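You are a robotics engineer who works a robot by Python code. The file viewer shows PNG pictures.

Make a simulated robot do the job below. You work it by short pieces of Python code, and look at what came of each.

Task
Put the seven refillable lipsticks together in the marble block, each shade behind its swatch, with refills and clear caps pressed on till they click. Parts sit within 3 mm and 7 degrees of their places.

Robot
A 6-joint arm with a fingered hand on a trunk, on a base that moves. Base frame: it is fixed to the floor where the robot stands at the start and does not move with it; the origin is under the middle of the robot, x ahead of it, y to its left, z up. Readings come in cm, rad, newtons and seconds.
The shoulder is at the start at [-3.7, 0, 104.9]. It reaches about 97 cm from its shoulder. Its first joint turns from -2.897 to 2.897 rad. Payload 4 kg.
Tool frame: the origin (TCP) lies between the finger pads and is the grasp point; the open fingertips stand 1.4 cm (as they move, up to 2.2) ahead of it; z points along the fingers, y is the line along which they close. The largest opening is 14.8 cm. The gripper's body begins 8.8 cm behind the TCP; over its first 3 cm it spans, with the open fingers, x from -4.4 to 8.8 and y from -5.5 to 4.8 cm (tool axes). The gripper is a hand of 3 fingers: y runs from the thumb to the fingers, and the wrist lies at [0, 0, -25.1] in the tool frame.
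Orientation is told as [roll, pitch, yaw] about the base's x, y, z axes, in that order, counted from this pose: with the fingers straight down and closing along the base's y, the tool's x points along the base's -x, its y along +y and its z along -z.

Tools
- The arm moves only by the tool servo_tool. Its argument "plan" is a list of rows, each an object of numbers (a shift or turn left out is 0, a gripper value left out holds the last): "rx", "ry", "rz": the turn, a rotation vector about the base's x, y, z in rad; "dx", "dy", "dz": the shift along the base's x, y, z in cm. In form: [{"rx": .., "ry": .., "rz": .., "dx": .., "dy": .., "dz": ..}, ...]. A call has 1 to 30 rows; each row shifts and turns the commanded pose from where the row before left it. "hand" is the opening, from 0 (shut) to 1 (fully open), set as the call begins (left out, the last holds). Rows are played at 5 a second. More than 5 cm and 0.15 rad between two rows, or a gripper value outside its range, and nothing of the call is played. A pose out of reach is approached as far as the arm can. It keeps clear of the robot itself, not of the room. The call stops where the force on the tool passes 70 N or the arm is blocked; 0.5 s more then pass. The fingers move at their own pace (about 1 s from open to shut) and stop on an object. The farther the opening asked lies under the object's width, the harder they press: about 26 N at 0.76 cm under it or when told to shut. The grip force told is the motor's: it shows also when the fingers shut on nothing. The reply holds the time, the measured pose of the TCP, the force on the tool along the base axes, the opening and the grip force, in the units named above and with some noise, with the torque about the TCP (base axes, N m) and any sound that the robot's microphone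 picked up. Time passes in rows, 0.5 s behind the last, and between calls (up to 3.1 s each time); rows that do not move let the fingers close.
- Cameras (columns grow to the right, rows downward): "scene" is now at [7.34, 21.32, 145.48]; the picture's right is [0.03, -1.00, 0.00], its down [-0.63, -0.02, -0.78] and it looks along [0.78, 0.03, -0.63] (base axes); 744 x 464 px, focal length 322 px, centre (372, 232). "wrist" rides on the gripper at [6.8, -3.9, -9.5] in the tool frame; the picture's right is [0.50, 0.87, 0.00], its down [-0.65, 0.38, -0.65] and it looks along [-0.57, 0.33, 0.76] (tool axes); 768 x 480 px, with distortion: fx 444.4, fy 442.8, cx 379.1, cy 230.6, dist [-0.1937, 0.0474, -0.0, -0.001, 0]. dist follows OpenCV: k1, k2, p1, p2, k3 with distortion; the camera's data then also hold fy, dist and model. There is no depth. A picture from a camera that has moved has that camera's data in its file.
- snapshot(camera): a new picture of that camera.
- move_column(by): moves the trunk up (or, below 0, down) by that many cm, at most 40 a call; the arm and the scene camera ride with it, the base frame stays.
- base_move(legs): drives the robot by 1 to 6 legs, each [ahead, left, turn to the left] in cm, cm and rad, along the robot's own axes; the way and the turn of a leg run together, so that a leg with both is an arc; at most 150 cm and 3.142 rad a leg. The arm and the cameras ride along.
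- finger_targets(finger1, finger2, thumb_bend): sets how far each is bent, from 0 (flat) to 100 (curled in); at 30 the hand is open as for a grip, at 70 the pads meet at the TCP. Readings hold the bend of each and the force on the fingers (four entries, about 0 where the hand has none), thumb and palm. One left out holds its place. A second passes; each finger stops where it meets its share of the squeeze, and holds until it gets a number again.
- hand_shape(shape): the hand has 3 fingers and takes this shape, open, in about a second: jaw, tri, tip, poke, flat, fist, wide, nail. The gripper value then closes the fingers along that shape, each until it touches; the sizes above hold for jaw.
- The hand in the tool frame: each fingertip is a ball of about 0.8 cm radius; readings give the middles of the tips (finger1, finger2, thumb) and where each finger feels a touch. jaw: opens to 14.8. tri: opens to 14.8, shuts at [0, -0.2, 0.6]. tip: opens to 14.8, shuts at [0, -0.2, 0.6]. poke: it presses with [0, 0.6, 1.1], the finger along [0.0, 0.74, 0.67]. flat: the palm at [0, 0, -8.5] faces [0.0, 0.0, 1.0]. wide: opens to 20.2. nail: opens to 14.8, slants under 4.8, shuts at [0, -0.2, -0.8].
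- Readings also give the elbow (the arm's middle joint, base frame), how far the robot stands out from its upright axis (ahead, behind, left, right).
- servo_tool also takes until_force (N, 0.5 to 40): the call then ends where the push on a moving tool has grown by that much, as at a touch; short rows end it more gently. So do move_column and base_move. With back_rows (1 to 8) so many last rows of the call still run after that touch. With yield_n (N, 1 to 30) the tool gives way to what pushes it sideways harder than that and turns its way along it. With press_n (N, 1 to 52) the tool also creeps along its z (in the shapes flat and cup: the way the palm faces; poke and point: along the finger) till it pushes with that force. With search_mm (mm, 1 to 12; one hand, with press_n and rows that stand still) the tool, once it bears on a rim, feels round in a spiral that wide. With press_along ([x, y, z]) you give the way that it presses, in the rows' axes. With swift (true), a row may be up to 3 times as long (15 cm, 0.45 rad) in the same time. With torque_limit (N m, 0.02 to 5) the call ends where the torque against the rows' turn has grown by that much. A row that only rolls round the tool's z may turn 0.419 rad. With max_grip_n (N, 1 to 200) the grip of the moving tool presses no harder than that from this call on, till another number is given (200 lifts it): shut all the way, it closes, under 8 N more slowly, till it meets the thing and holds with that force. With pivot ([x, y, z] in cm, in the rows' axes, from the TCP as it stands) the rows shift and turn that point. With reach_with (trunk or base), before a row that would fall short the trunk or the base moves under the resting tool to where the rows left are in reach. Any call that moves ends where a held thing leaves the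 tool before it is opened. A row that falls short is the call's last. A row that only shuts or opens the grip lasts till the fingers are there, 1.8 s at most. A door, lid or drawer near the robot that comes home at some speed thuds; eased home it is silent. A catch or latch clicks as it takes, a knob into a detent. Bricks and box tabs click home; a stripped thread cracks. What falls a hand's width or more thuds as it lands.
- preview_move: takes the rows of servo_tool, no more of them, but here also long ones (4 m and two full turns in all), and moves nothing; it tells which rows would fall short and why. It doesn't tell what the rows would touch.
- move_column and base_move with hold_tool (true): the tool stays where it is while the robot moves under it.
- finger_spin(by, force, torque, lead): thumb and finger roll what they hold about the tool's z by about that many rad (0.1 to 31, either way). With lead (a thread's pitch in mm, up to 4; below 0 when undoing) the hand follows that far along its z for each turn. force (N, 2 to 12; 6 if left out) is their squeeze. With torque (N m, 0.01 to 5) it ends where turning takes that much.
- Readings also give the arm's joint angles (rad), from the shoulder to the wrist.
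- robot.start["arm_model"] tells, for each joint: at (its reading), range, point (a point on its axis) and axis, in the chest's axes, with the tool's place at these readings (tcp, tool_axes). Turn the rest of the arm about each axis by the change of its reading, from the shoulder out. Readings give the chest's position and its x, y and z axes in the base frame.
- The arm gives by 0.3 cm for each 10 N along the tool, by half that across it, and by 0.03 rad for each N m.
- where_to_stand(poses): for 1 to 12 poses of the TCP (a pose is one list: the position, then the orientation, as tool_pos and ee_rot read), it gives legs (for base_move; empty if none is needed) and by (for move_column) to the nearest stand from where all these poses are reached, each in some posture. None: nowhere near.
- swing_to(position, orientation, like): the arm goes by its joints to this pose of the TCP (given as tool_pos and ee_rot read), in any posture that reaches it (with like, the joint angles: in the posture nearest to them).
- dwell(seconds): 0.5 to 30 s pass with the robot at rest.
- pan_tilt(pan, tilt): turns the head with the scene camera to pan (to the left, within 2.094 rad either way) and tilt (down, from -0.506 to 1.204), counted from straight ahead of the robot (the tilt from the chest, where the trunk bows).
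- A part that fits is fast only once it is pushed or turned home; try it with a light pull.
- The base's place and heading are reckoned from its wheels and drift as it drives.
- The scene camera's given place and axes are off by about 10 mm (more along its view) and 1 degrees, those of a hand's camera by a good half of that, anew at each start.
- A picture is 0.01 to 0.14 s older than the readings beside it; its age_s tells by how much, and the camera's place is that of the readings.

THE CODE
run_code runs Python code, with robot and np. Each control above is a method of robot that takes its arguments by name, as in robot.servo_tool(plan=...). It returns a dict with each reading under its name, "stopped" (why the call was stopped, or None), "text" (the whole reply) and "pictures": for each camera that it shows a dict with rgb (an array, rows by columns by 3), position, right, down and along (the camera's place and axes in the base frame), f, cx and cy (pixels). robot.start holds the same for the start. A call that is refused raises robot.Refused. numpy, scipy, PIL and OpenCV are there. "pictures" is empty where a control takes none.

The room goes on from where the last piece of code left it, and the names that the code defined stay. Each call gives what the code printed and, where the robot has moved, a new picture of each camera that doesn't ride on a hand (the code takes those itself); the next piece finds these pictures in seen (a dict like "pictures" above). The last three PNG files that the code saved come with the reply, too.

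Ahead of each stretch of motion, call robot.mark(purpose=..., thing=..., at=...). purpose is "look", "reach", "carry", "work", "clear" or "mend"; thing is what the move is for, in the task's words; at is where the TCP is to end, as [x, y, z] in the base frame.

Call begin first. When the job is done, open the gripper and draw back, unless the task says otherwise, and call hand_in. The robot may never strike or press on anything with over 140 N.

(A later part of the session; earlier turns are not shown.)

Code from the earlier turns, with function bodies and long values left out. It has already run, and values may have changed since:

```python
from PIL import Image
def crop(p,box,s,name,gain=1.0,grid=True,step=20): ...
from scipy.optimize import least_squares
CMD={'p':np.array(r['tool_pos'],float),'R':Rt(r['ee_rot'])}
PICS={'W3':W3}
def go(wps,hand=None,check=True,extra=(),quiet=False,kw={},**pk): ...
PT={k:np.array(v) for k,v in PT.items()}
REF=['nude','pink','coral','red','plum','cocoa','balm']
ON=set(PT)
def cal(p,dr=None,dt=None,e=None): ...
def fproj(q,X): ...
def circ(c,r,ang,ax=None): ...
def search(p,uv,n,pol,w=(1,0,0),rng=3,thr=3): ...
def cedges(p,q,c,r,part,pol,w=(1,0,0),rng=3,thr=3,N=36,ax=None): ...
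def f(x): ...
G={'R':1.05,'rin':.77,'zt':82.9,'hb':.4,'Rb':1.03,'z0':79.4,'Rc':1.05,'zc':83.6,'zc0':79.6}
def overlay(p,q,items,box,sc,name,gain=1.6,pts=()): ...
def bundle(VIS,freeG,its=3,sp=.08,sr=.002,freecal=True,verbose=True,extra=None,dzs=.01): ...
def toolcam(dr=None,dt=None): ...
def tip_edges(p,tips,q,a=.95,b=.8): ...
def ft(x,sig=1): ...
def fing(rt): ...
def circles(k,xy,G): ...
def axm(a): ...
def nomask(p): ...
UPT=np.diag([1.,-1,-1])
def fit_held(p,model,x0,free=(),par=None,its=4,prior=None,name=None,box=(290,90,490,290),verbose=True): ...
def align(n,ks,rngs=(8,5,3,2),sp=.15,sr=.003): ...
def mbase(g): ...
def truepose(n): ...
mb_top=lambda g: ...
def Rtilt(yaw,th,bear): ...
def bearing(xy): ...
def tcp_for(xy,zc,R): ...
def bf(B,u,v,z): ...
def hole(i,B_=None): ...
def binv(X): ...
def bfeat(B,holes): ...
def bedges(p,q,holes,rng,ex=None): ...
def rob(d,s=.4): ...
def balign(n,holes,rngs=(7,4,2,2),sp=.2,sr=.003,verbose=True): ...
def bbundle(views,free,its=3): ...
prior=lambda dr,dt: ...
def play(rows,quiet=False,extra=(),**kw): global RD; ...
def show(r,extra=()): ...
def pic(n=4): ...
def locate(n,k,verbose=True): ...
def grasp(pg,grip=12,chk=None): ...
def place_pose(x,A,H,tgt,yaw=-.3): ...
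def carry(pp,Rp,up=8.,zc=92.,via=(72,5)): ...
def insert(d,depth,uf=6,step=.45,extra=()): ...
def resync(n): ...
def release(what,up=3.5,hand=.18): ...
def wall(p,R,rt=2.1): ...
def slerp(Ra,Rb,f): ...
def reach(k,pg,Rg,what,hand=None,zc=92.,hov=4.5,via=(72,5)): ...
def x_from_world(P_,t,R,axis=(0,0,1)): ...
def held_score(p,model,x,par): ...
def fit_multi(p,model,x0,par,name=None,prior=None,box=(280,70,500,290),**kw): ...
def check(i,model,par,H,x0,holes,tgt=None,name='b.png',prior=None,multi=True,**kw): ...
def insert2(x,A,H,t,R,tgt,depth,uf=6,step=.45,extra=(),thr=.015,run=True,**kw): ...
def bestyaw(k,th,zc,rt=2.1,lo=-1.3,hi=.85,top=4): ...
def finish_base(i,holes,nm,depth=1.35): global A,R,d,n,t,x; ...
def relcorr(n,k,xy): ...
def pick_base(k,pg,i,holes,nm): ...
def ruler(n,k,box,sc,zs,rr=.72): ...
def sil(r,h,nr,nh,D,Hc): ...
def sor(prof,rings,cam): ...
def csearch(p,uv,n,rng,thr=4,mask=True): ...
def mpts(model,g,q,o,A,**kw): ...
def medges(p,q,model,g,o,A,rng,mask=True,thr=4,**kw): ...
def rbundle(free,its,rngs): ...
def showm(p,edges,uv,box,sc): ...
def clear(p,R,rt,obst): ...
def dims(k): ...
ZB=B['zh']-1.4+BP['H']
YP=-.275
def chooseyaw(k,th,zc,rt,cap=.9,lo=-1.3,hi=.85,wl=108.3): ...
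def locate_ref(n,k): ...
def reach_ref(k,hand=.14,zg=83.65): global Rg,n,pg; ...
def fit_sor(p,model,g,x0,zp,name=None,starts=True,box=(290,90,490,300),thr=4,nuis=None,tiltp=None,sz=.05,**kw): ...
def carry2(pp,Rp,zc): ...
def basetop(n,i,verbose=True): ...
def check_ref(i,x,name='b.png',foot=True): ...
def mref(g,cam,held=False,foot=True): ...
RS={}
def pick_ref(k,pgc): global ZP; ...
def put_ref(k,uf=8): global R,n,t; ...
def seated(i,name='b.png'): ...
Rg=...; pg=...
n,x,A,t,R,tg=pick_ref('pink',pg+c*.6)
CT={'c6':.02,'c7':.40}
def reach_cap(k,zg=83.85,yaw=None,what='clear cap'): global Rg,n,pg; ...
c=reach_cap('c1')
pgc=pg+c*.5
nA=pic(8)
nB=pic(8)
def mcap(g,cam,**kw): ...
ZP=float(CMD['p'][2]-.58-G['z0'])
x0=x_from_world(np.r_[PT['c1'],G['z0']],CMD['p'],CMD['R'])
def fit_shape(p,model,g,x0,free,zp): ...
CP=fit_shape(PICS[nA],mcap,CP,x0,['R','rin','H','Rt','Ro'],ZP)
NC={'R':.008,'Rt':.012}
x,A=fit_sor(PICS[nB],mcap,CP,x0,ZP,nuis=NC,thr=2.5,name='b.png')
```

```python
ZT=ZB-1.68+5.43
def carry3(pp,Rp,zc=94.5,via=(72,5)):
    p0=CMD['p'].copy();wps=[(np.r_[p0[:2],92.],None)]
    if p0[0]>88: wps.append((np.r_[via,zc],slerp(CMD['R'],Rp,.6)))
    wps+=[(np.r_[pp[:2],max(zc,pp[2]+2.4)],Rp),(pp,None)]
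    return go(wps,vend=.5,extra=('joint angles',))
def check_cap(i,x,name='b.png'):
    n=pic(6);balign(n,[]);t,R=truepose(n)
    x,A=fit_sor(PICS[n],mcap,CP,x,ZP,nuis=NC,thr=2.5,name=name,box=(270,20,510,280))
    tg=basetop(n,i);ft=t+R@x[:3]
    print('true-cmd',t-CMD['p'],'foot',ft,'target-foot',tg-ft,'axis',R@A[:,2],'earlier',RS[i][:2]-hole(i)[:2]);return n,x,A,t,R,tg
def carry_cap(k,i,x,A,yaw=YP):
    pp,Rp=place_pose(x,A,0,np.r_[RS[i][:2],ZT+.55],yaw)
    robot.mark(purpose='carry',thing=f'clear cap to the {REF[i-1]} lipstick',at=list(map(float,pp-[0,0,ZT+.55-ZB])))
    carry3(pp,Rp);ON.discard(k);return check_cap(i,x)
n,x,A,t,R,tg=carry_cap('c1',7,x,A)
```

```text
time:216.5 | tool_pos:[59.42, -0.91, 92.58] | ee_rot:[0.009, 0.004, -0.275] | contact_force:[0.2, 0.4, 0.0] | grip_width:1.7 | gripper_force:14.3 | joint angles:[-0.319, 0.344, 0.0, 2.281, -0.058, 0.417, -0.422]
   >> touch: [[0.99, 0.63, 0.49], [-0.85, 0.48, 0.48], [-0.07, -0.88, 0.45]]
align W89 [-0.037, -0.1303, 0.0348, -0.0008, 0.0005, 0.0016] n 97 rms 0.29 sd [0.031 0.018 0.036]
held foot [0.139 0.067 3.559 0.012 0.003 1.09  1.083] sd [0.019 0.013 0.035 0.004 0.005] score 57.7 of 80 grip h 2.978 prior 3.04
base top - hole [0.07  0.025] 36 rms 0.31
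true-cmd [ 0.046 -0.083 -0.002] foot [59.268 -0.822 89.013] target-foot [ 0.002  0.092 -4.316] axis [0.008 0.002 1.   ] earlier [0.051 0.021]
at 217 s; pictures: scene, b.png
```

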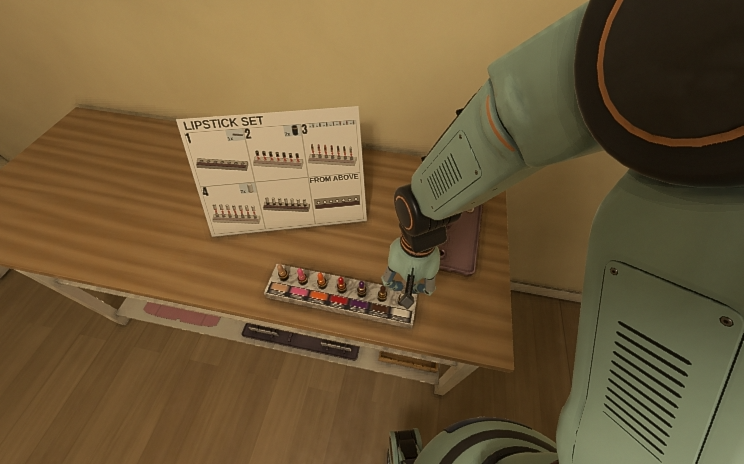

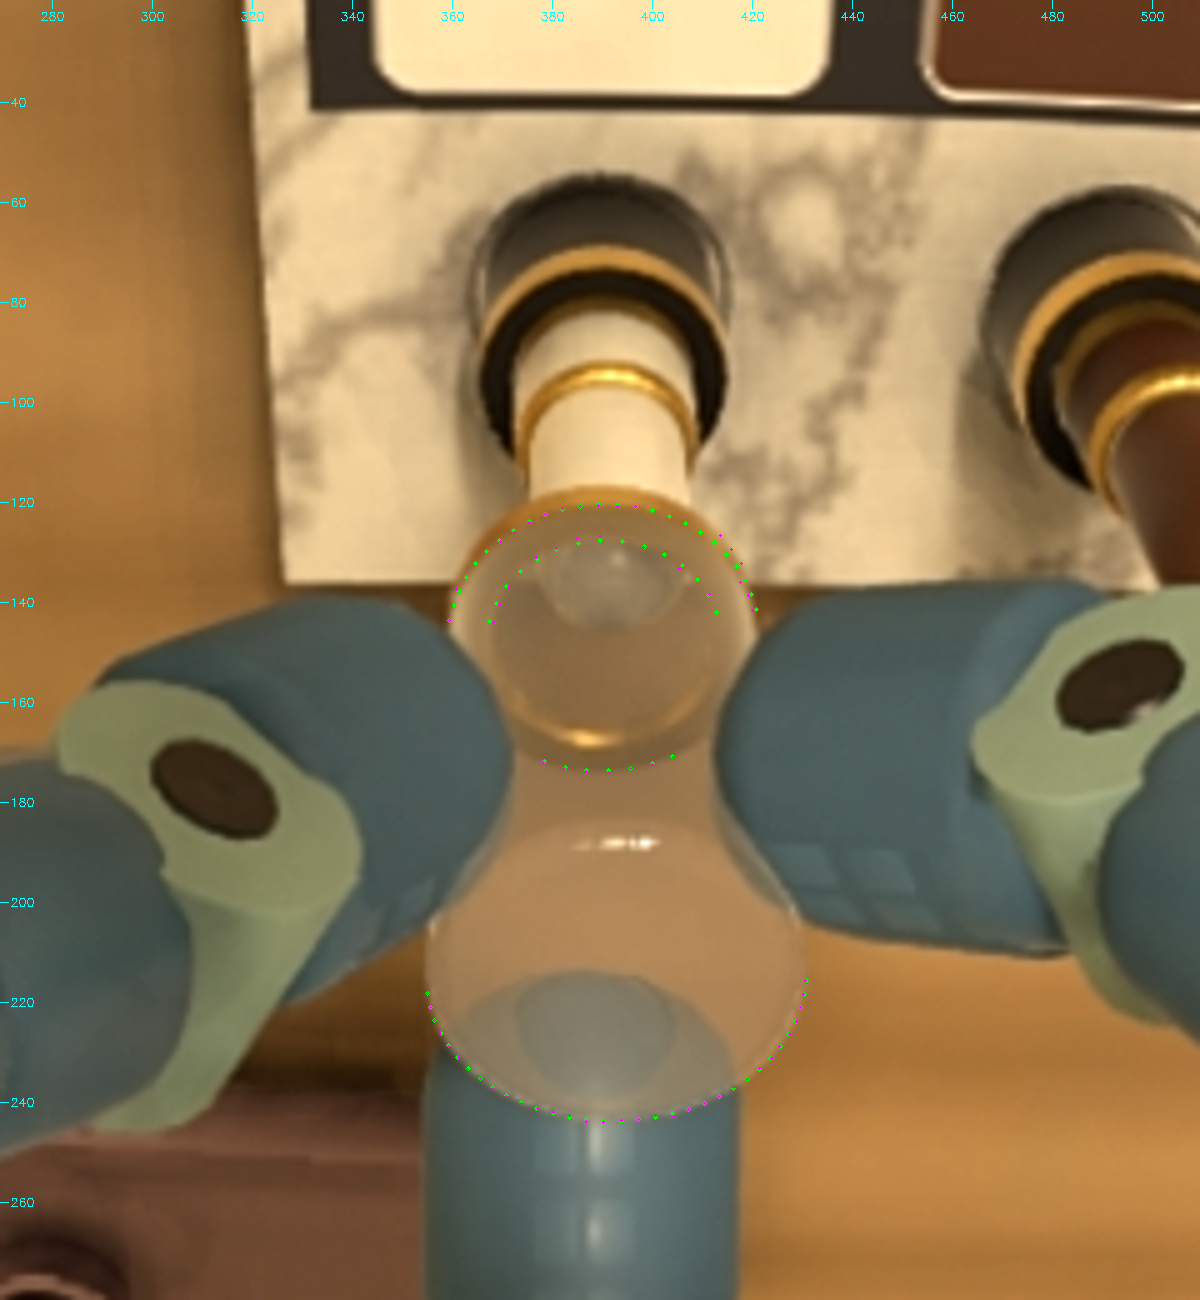

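```python
def put_cap(i,uf=9,over=.45):
    global n,t,R
    resync(n)
    rows=insert2(x,A,0,t,R,tg,over,step=.45,run=False)
    extra_=rows[0]['dz']+.2;rows[0]['dz']=-.2
    for w in rows[1:]: pass
    k=len(rows)-1;dz=rows[1]['dz']+extra_/k;rows=[rows[0]]+[dict(dz=float(dz)) for _ in range(k)]
    r=play(rows,until_force=uf,extra=('finger forces',))
    n=pic();balign(n,[]);t,R=truepose(n);resync(n);gap=(t+R@x[:3])[2]-ZB;print('gap',gap)
    crop(PICS[n],(280,70,500,290),4,'c.png',1.5)
    return 'snap' in r['text'] or 'click' in r['text'],gap
ok,gap=put_cap(7);print(ok)
```

```text
corr [ 0.002  0.092 -4.316] [0. 0. 0.]
time:219.5 | tool_pos:[59.41, -0.91, 88.35] | ee_rot:[0.011, 0.004, -0.275] | contact_force:[-0.4, 0.2, 3.7] | grip_width:1.76 | gripper_force:14.3 | finger forces:[14.1, 14.0, 0.1, 0.1, 14.1, 0.0]
   >> touch: [[1.0, 0.6, 0.5], [-0.86, 0.47, 0.49], [0.0, -0.93, 0.46]]
   >> heard: snap
   >> stopped in row 11: the force on the tool changed by as much as was asked; the commanded pose now lies on the row's line, as far along as the tool got
align W90 [-0.0375, -0.0992, -0.0306, -0.0009, 0.0001, 0.0005] n 88 rms 0.25 sd [0.018 0.012 0.027]
gap 0.1267325852726202
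True
at 219 s; pictures: scene, c.png
```

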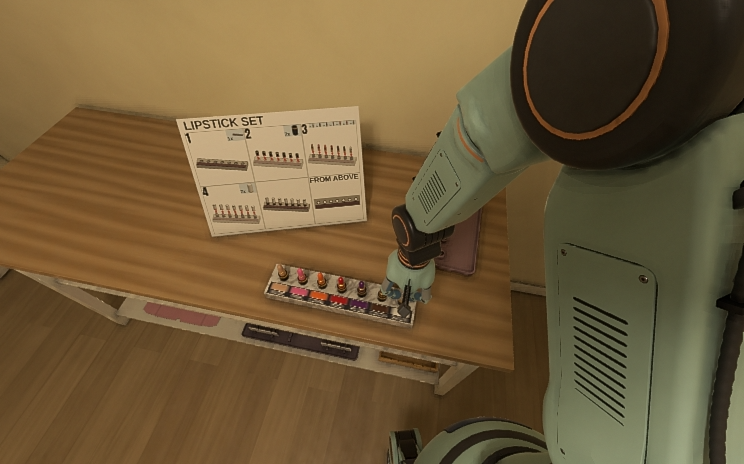

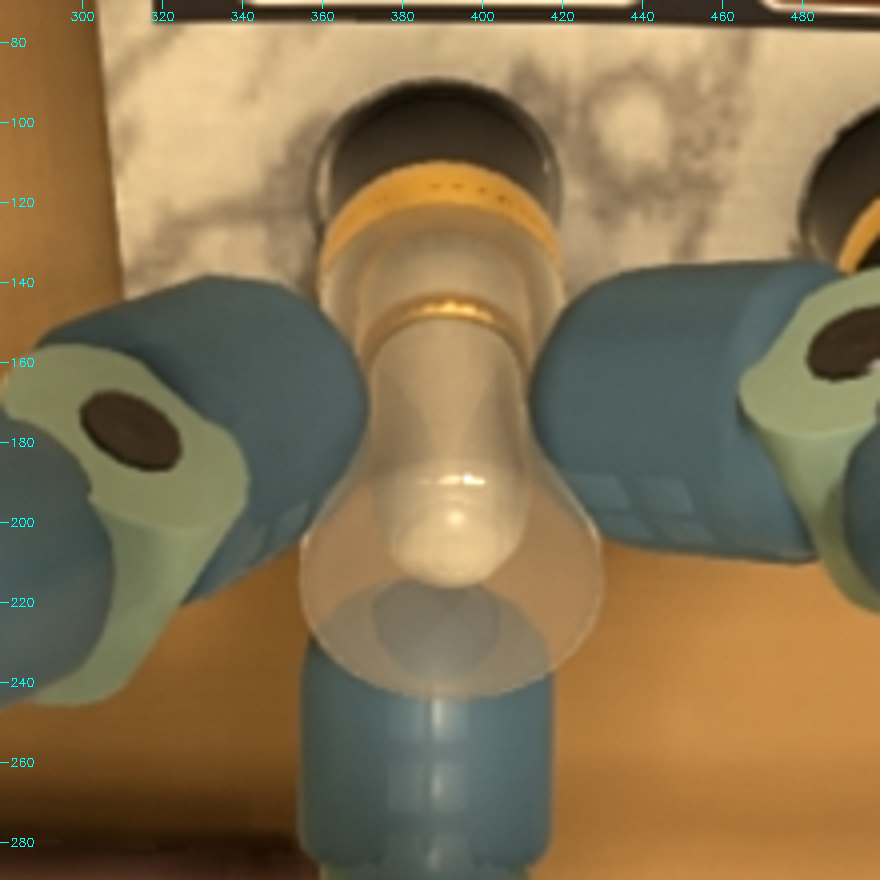

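```python
def done_cap(i):
    release(f'capped {REF[i-1]} lipstick',up=3.0,hand=.175)
    n=pic();balign(n,[]);resync(n);crop(PICS[n],(230,20,550,240),3.5,'b.png',1.3)
done_cap(7)
def mcap(g,cam,**kw):
    z=np.zeros(0)
    rings=[(0,g['R0'],-1.1,1.1,19),(g['hr'],g['R'],-1.1,1.1,19),(g['hr'],g['rin'],-1.3,1.3,13),(g['hr'],g['Ro'],np.pi-.45,np.pi+.45,7),(g['H'],g['Rt'],1.6,2*np.pi-1.6,33)]
    return sor((z,z,z,z),rings,cam)
CP.update(hr=.27,R0=1.085);x0=np.array([.12,-.04,3.62,0,0])
CP=fit_shape(PICS[nA],mcap,CP,x0,['R','rin','H','Rt','Ro'],ZP);CP['R0']=CP['R']
xx,_=fit_sor(PICS['W89'],mcap,CP,x,ZP,nuis=NC,thr=2.5,name='c.png')
c=reach_cap('c2')
```

```text
time:221.5 | tool_pos:[59.32, -0.85, 91.21] | ee_rot:[0.011, 0.004, -0.275] | contact_force:[-0.7, 1.2, -0.3] | grip_width:2.64 | gripper_force:0.1
align W91 [-0.1057, -0.2454, 0.0381, -0.0002, 0.0006, -0.0001] n 103 rms 0.29 sd [0.026 0.015 0.032]
[ 0.08  -0.009] {'R': 1.188, 'hr': 0.27, 'rin': 0.932, 'H': 3.848, 'Rt': 1.089, 'Ro': 0.943, 'R0': 1.085} 0.3514413169980447 88
held foot [0.107 0.114 3.531 0.01  0.011 1.192 1.094] sd [0.017 0.012 0.037 0.004 0.006] score 61.8 of 91 grip h 2.951 prior 3.04
c2 yaw (-0.275, 3.43, 'c5')
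time:223.9 | tool_pos:[84.69, 2.65, 88.44] | ee_rot:[0.001, 0.004, -0.277] | contact_force:[0.0, 0.2, 0.1] | grip_width:2.64 | gripper_force:0.0 | joint angles:[-0.044, 0.82, 0.0, 1.431, -0.002, 0.794, -0.749]
locate c2 [84.64  2.47] was [84.669  2.607] rms 0.38 36 cam-cmd [ 0.142  0.075 -0.208]
relcorr [-0.171 -0.212]
at 224 s; pictures: scene, b.png, c.png, a.png
```

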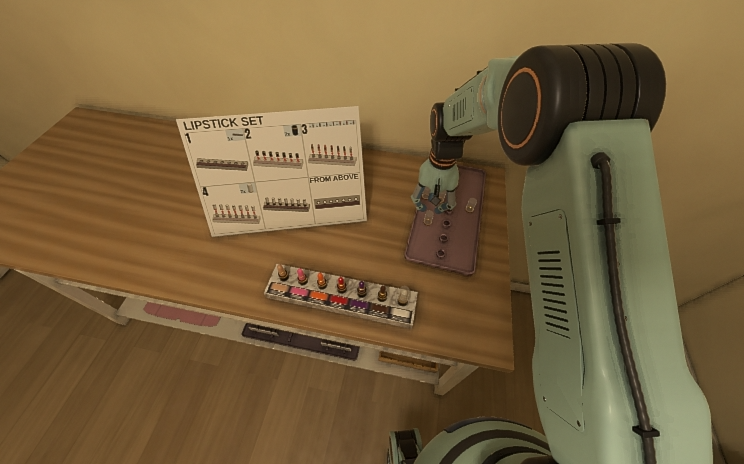

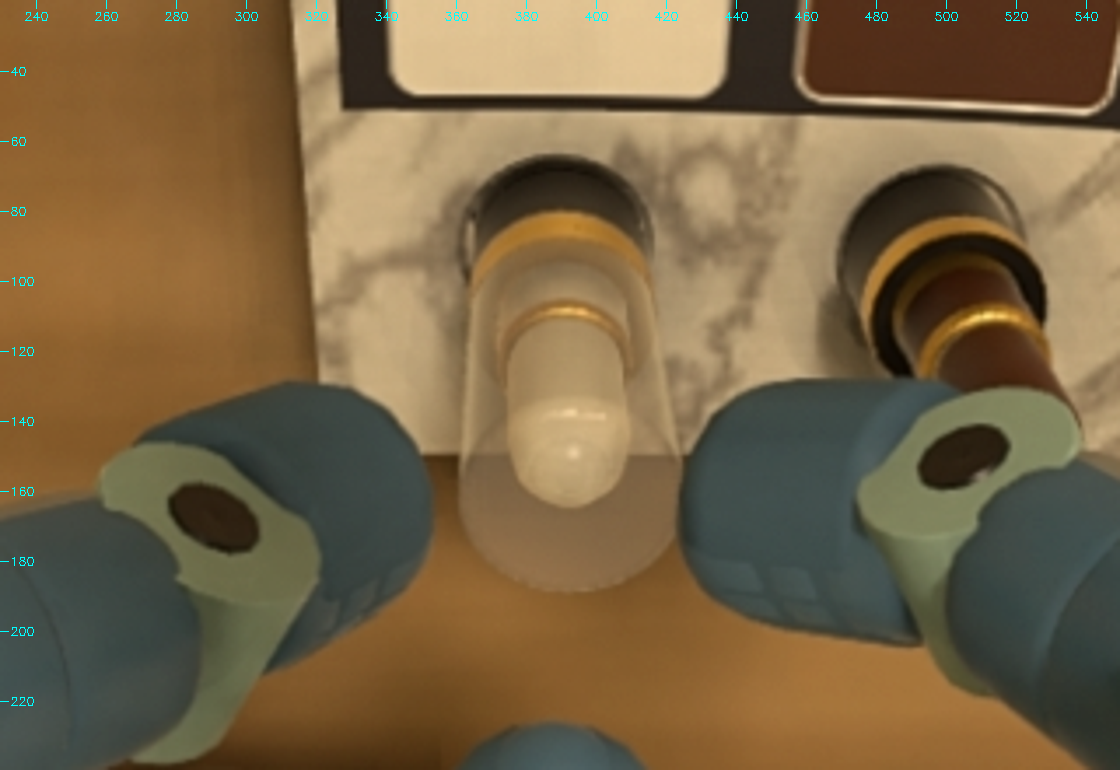

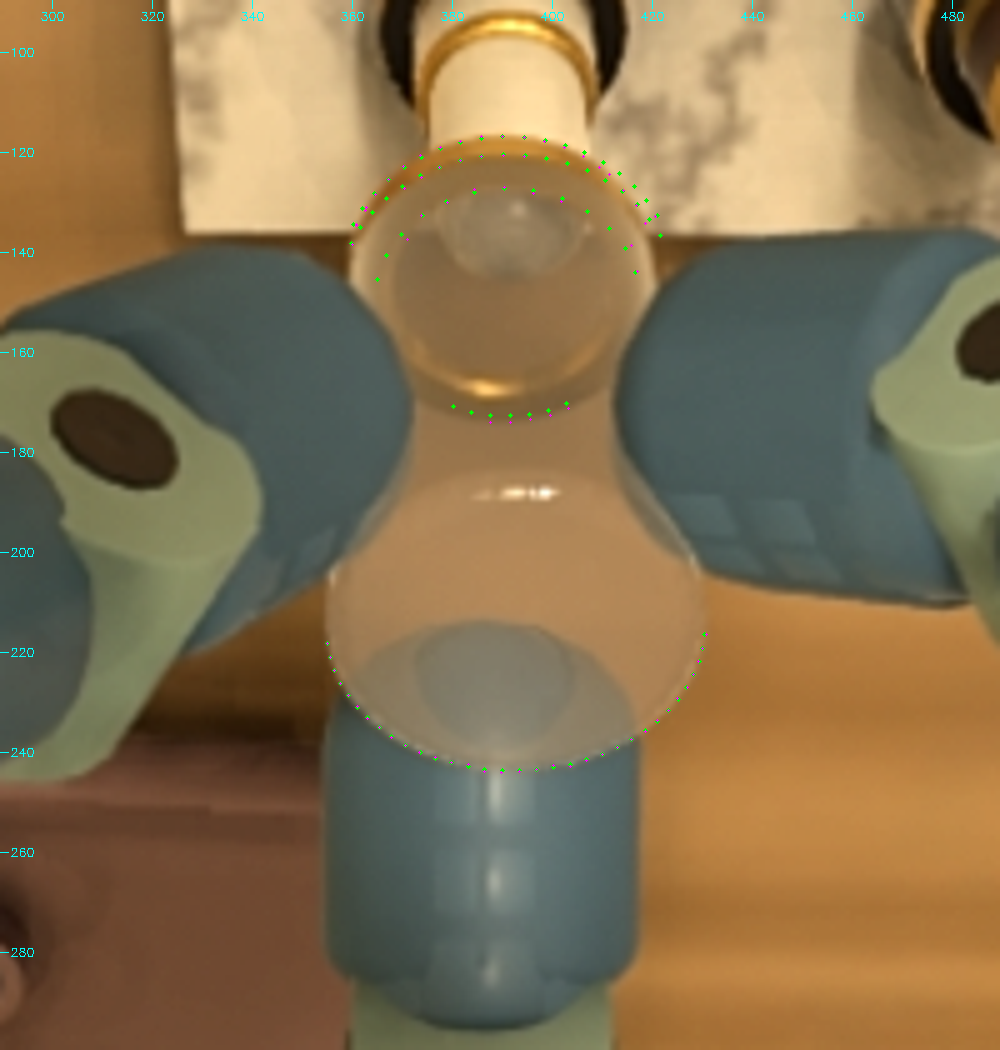

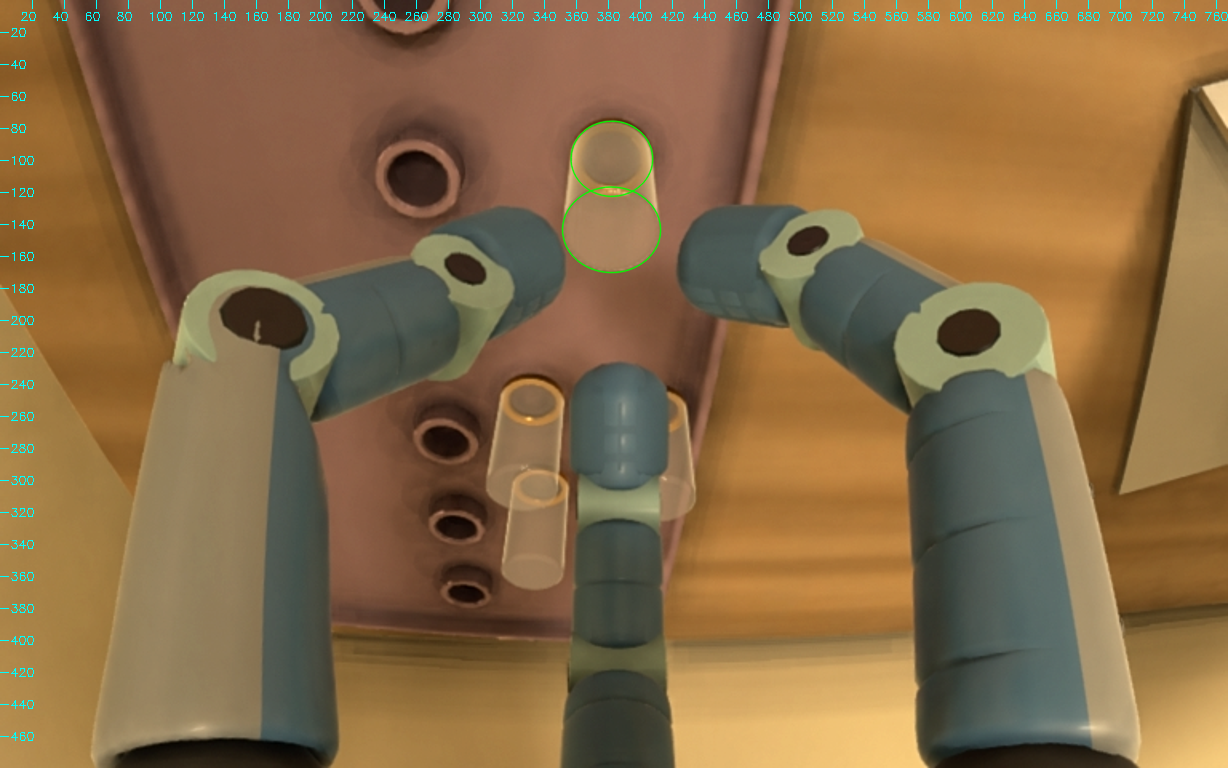

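```python
import inspect
CP=dict(R=1.085,R0=1.085,hr=.27,rin=.82,H=3.98,Rt=1.077,Ro=1.077)
print(x, ZP)
for nm in ['W88','W89']:
    try:
        xx,AA=fit_sor(PICS[nm],mcap,CP,np.array([0.14,0.07,3.6,0,0]),ZP,nuis=NC,thr=2.5,name=f'{"b" if nm=="W88" else "c"}.png')
    except Exception as e: print(e)
```

```text
[0.139 0.067 3.559 0.012 0.003] 3.0399861090829745
held foot [0.156 0.031 3.575 0.02  0.005 1.09  1.083] sd [0.016 0.012 0.033 0.004 0.005] score 69.7 of 91 grip h 2.995 prior 3.04
held foot [0.183 0.035 3.546 0.018 0.01  1.088 1.08 ] sd [0.015 0.011 0.032 0.004 0.005] score 70.5 of 91 grip h 2.967 prior 3.04
at 224 s; pictures: b.png, c.png
```

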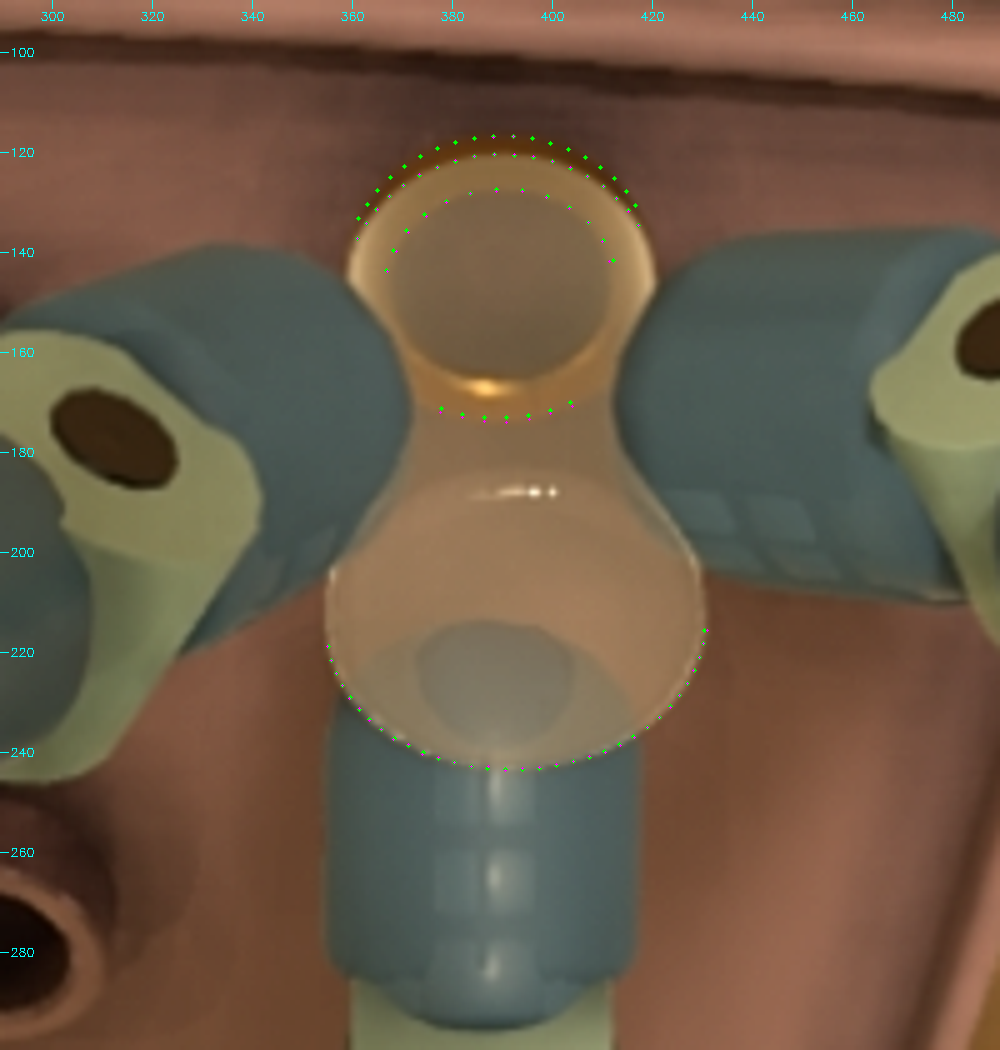

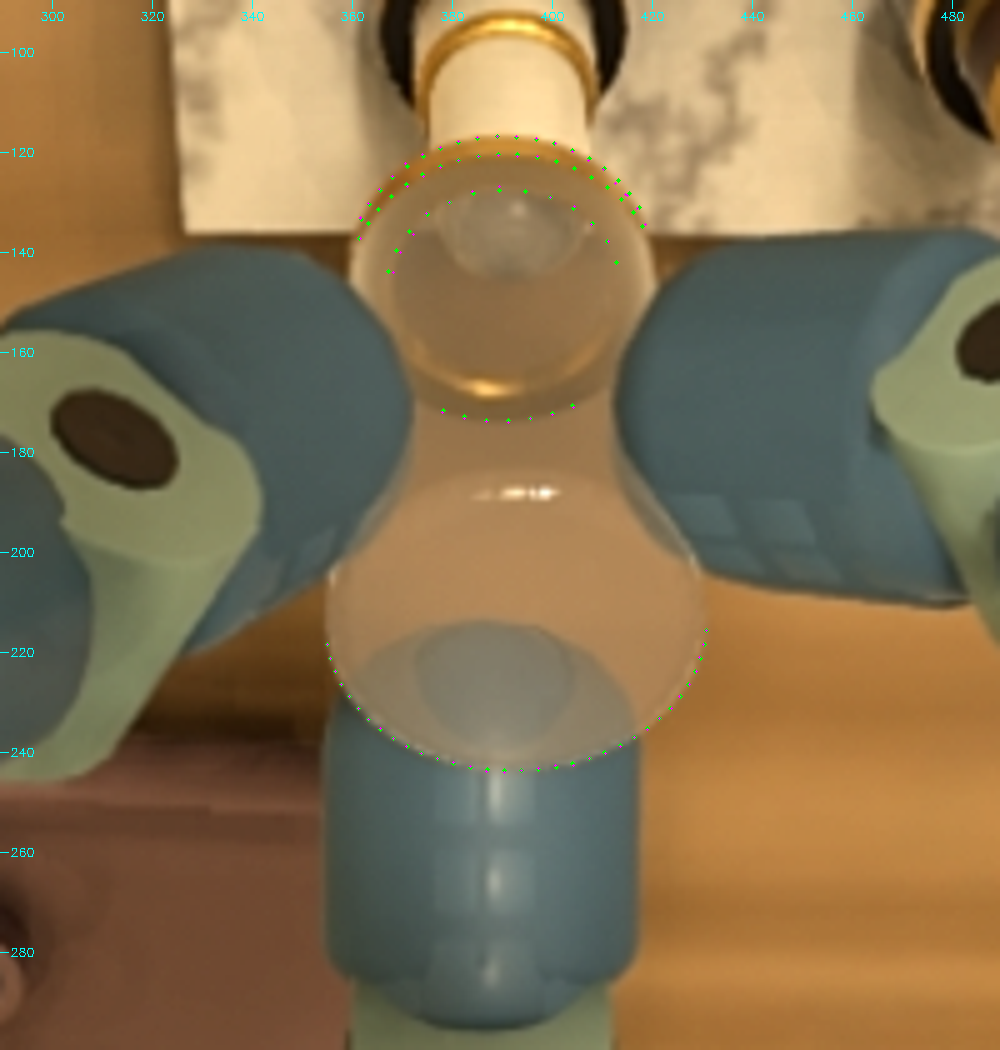

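```python
def grab_cap(k,c,f=.6,grip=14):
    global n,ZP,x,A
    r=grasp(pg+c*f,grip=grip)
    n=pic();ZP=float((CMD['p']+CMD['R'][:,2]*.58)[2]-G['z0'])
    x0=x_from_world(np.r_[PT[k],G['z0']],CMD['p'],CMD['R'])
    print('x0',x0)
    x,A=fit_sor(PICS[n],mcap,CP,x0,ZP,nuis=NC,thr=2.5,name='a.png')
    return r
r=grab_cap('c2',c)
```

```text
time:226.2 | tool_pos:[84.62, 2.49, 84.49] | ee_rot:[0.002, 0.003, -0.277] | contact_force:[-0.2, -0.3, 0.5] | grip_width:1.68 | gripper_force:14.2 | finger forces:[12.9, 14.3, 0.0, 0.0, 13.5, 0.1]
   >> mean force: [0.12, 0.11, 0.18]
   >> touch: [[0.79, 0.51, 0.52], [-1.11, 0.53, 0.58], [0.0, -1.01, 0.54]]
x0 [-0.064  0.15   3.62  -0.     0.   ]
held foot [ 0.039 -0.022  3.528  0.015  0.052  1.083  1.086] sd [0.016 0.011 0.036 0.004 0.006] score 75.1 of 91 grip h 2.946 prior 3.04
at 226 s; pictures: scene, a.png
```

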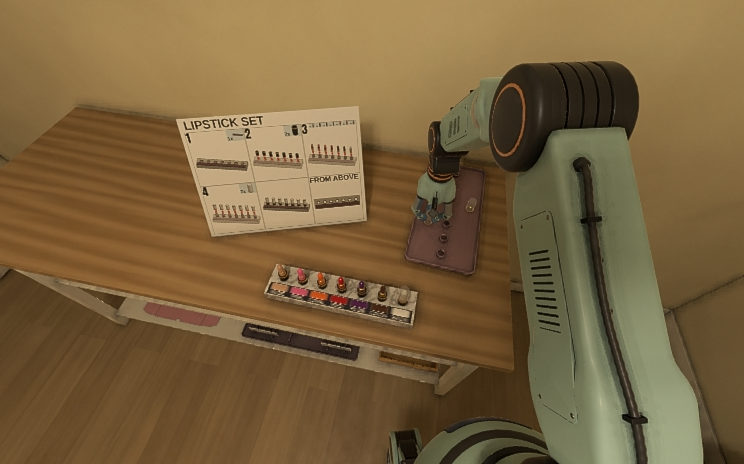

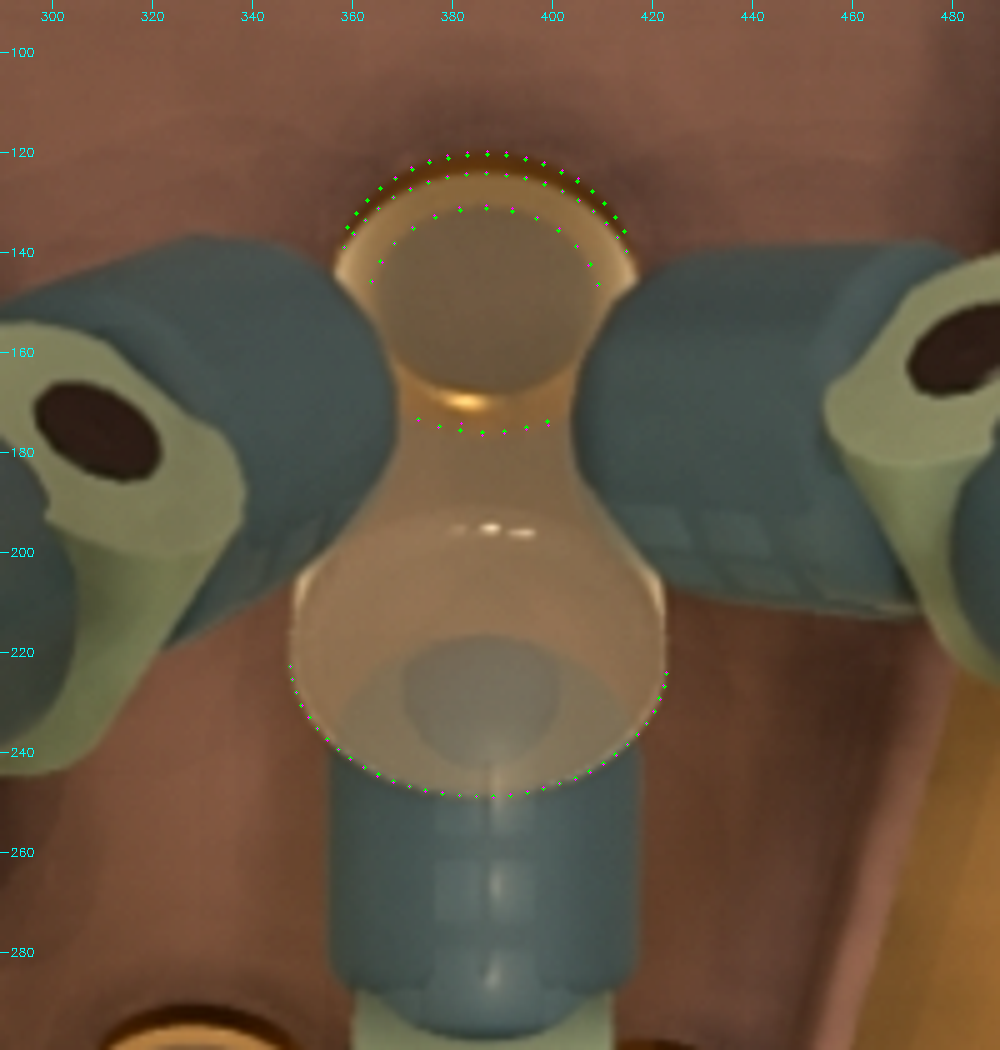

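```python
n,x,A,t,R,tg=carry_cap('c2',6,x,A)
```

```text
time:229.1 | tool_pos:[57.89, 3.83, 92.46] | ee_rot:[0.017, -0.047, -0.278] | contact_force:[0.3, 0.2, -0.5] | grip_width:1.68 | gripper_force:13.8 | joint angles:[-0.461, 0.386, 0.0, 2.21, -0.197, 0.435, -0.157]
   >> touch: [[0.72, 0.45, 0.43], [-1.06, 0.56, 0.59], [-0.05, -0.96, 0.46]]
align W94 [-0.069, -0.1103, 0.0353, 0.0009, 0.0008, 0.0003] n 105 rms 0.27 sd [0.03  0.017 0.021]
held foot [ 0.024 -0.006  3.503  0.011  0.044  1.085  1.084] sd [0.016 0.012 0.034 0.004 0.006] score 66.3 of 91 grip h 2.922 prior 3.04
base top - hole [ 0.015 -0.055] 35 rms 0.24
true-cmd [ 0.01   0.048 -0.021] foot [58.068  3.933 89.002] target-foot [-0.038 -0.065 -4.304] axis [-0.004 -0.003  1.   ] earlier [ 0.046 -0.056]
at 229 s; pictures: scene, b.png
```

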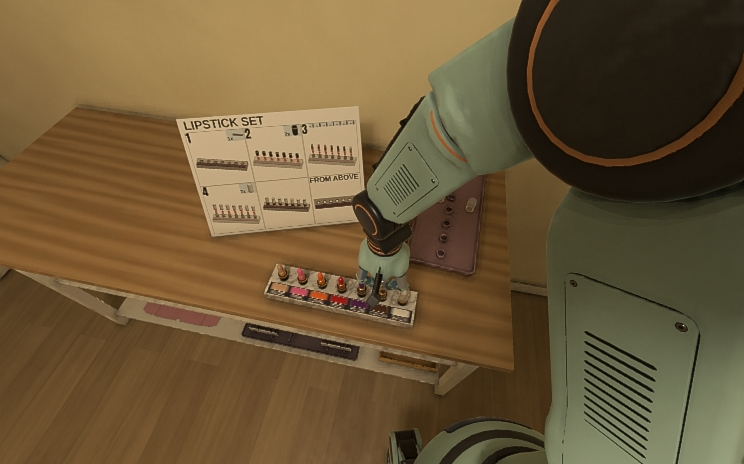

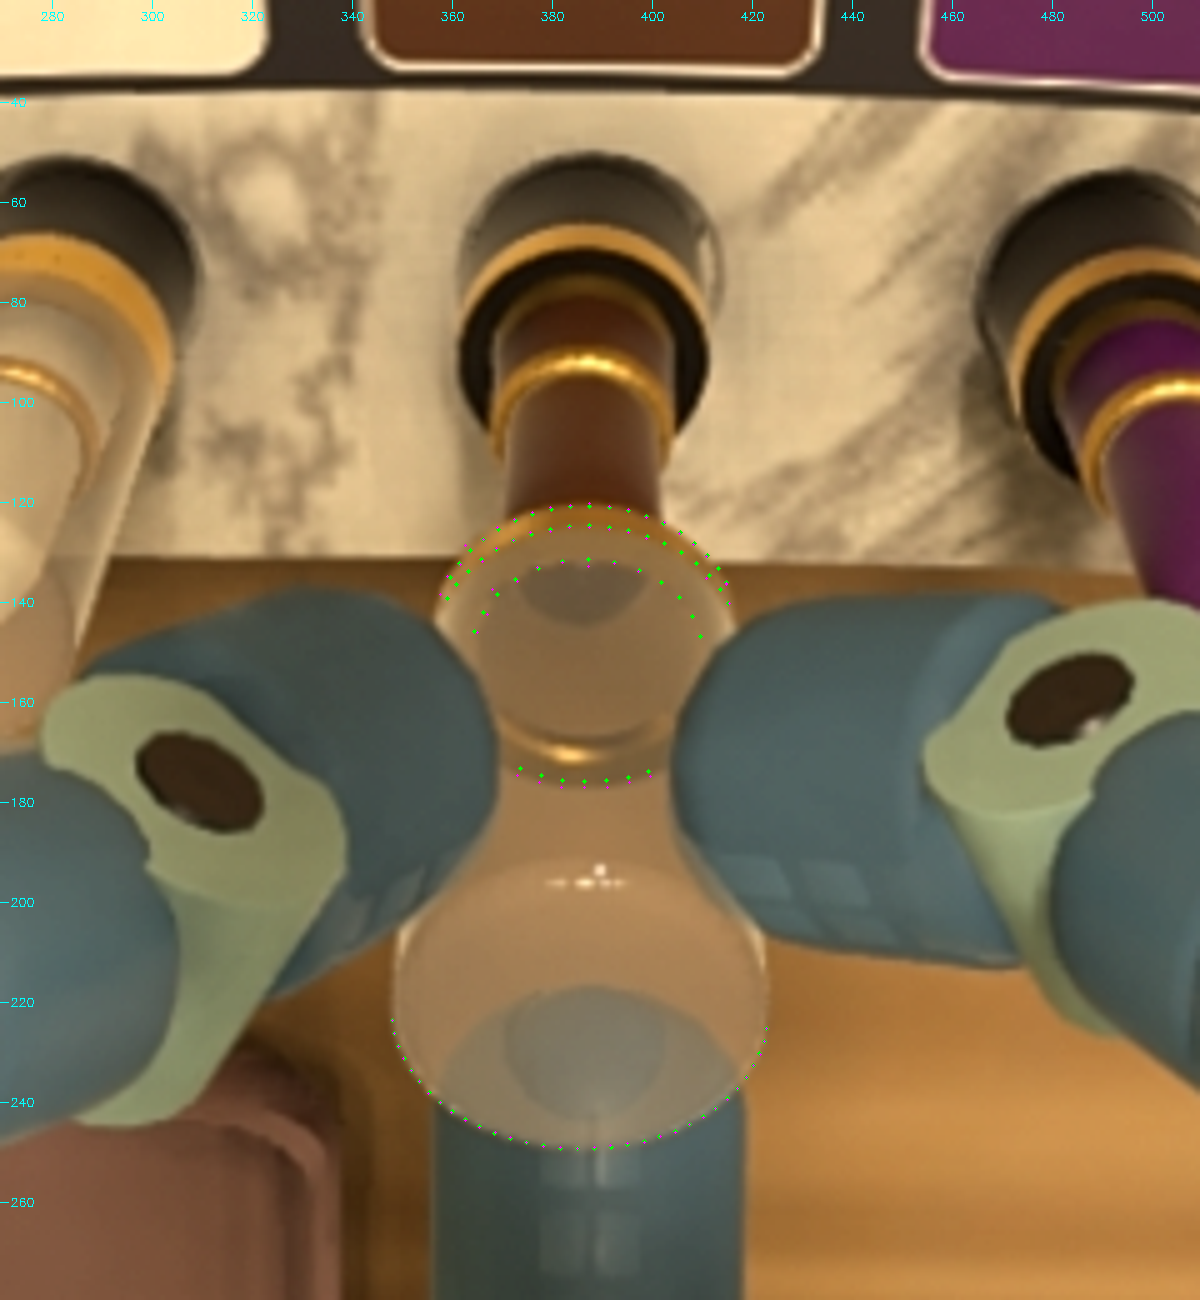

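```python
ok,gap=put_cap(6);print(ok,gap)
```

```text
corr [-0.038 -0.065 -4.304] [0. 0. 0.]
time:232.0 | tool_pos:[57.96, 3.92, 88.35] | ee_rot:[0.015, -0.045, -0.275] | contact_force:[-0.8, 0.3, 2.5] | grip_width:1.76 | gripper_force:14.4 | finger forces:[13.0, 14.9, 0.0, 0.0, 14.7, 0.0]
   >> touch: [[0.77, 0.47, 0.52], [-1.15, 0.49, 0.57], [-0.16, -1.01, 0.59]]
   >> heard: snap
   >> stopped in row 11: the force on the tool changed by as much as was asked; the commanded pose now lies on the row's line, as far along as the tool got
align W95 [0.004, -0.0167, -0.0161, 0.0007, 0.0004, -0.0015] n 111 rms 0.26 sd [0.016 0.01  0.015]
gap 0.1061519500867405
True 0.1061519500867405
at 232 s; pictures: scene, c.png
```

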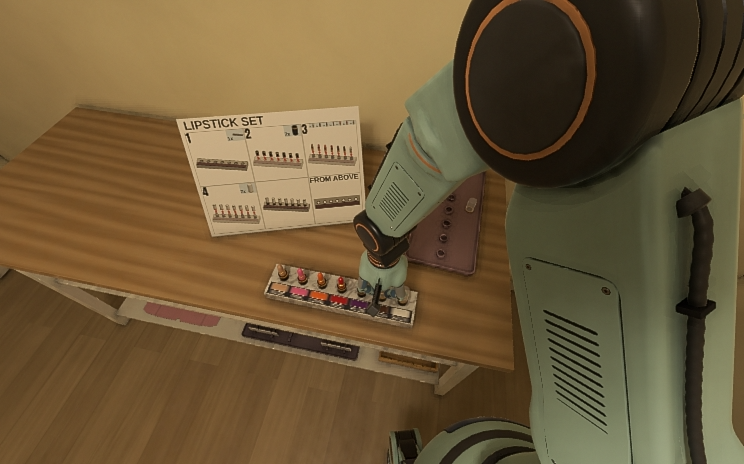

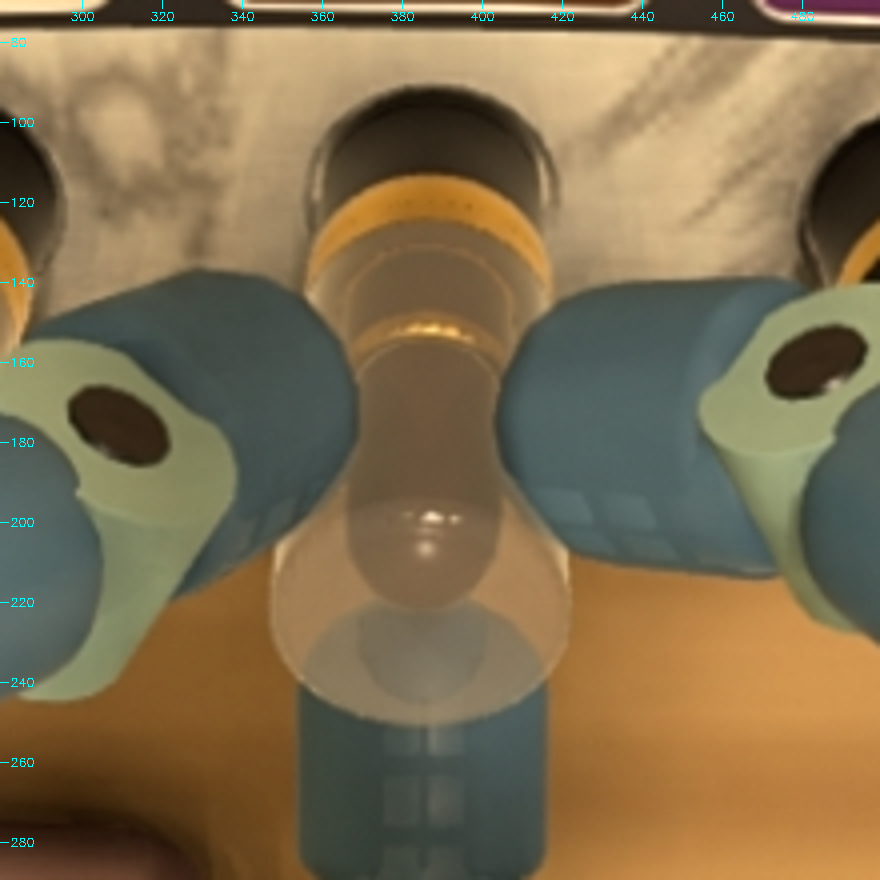

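```python
done_cap(6)
c=reach_cap('c3')
```

```text
time:234.0 | tool_pos:[57.86, 3.91, 91.26] | ee_rot:[0.016, -0.047, -0.278] | contact_force:[0.5, -0.8, -0.6] | grip_width:2.56 | gripper_force:0.1
align W96 [0.0203, -0.0342, -0.0277, -0.0003, 0.0003, 0.0005] n 125 rms 0.26 sd [0.025 0.014 0.019]
c3 yaw (-0.275, 4.37, 'c4')
time:237.1 | tool_pos:[94.44, -6.51, 88.39] | ee_rot:[-0.005, 0.003, -0.274] | contact_force:[0.1, 0.1, 0.3] | grip_width:2.57 | gripper_force:0.0 | joint angles:[0.155, 0.939, 0.0, 1.178, 0.016, 0.93, -0.96]
locate c3 [94.438 -6.45 ] was [94.326 -6.51 ] rms 0.17 36 cam-cmd [ 0.211  0.15  -0.162]
relcorr [-0.099 -0.09 ]
at 237 s; pictures: scene, b.png, a.png
```

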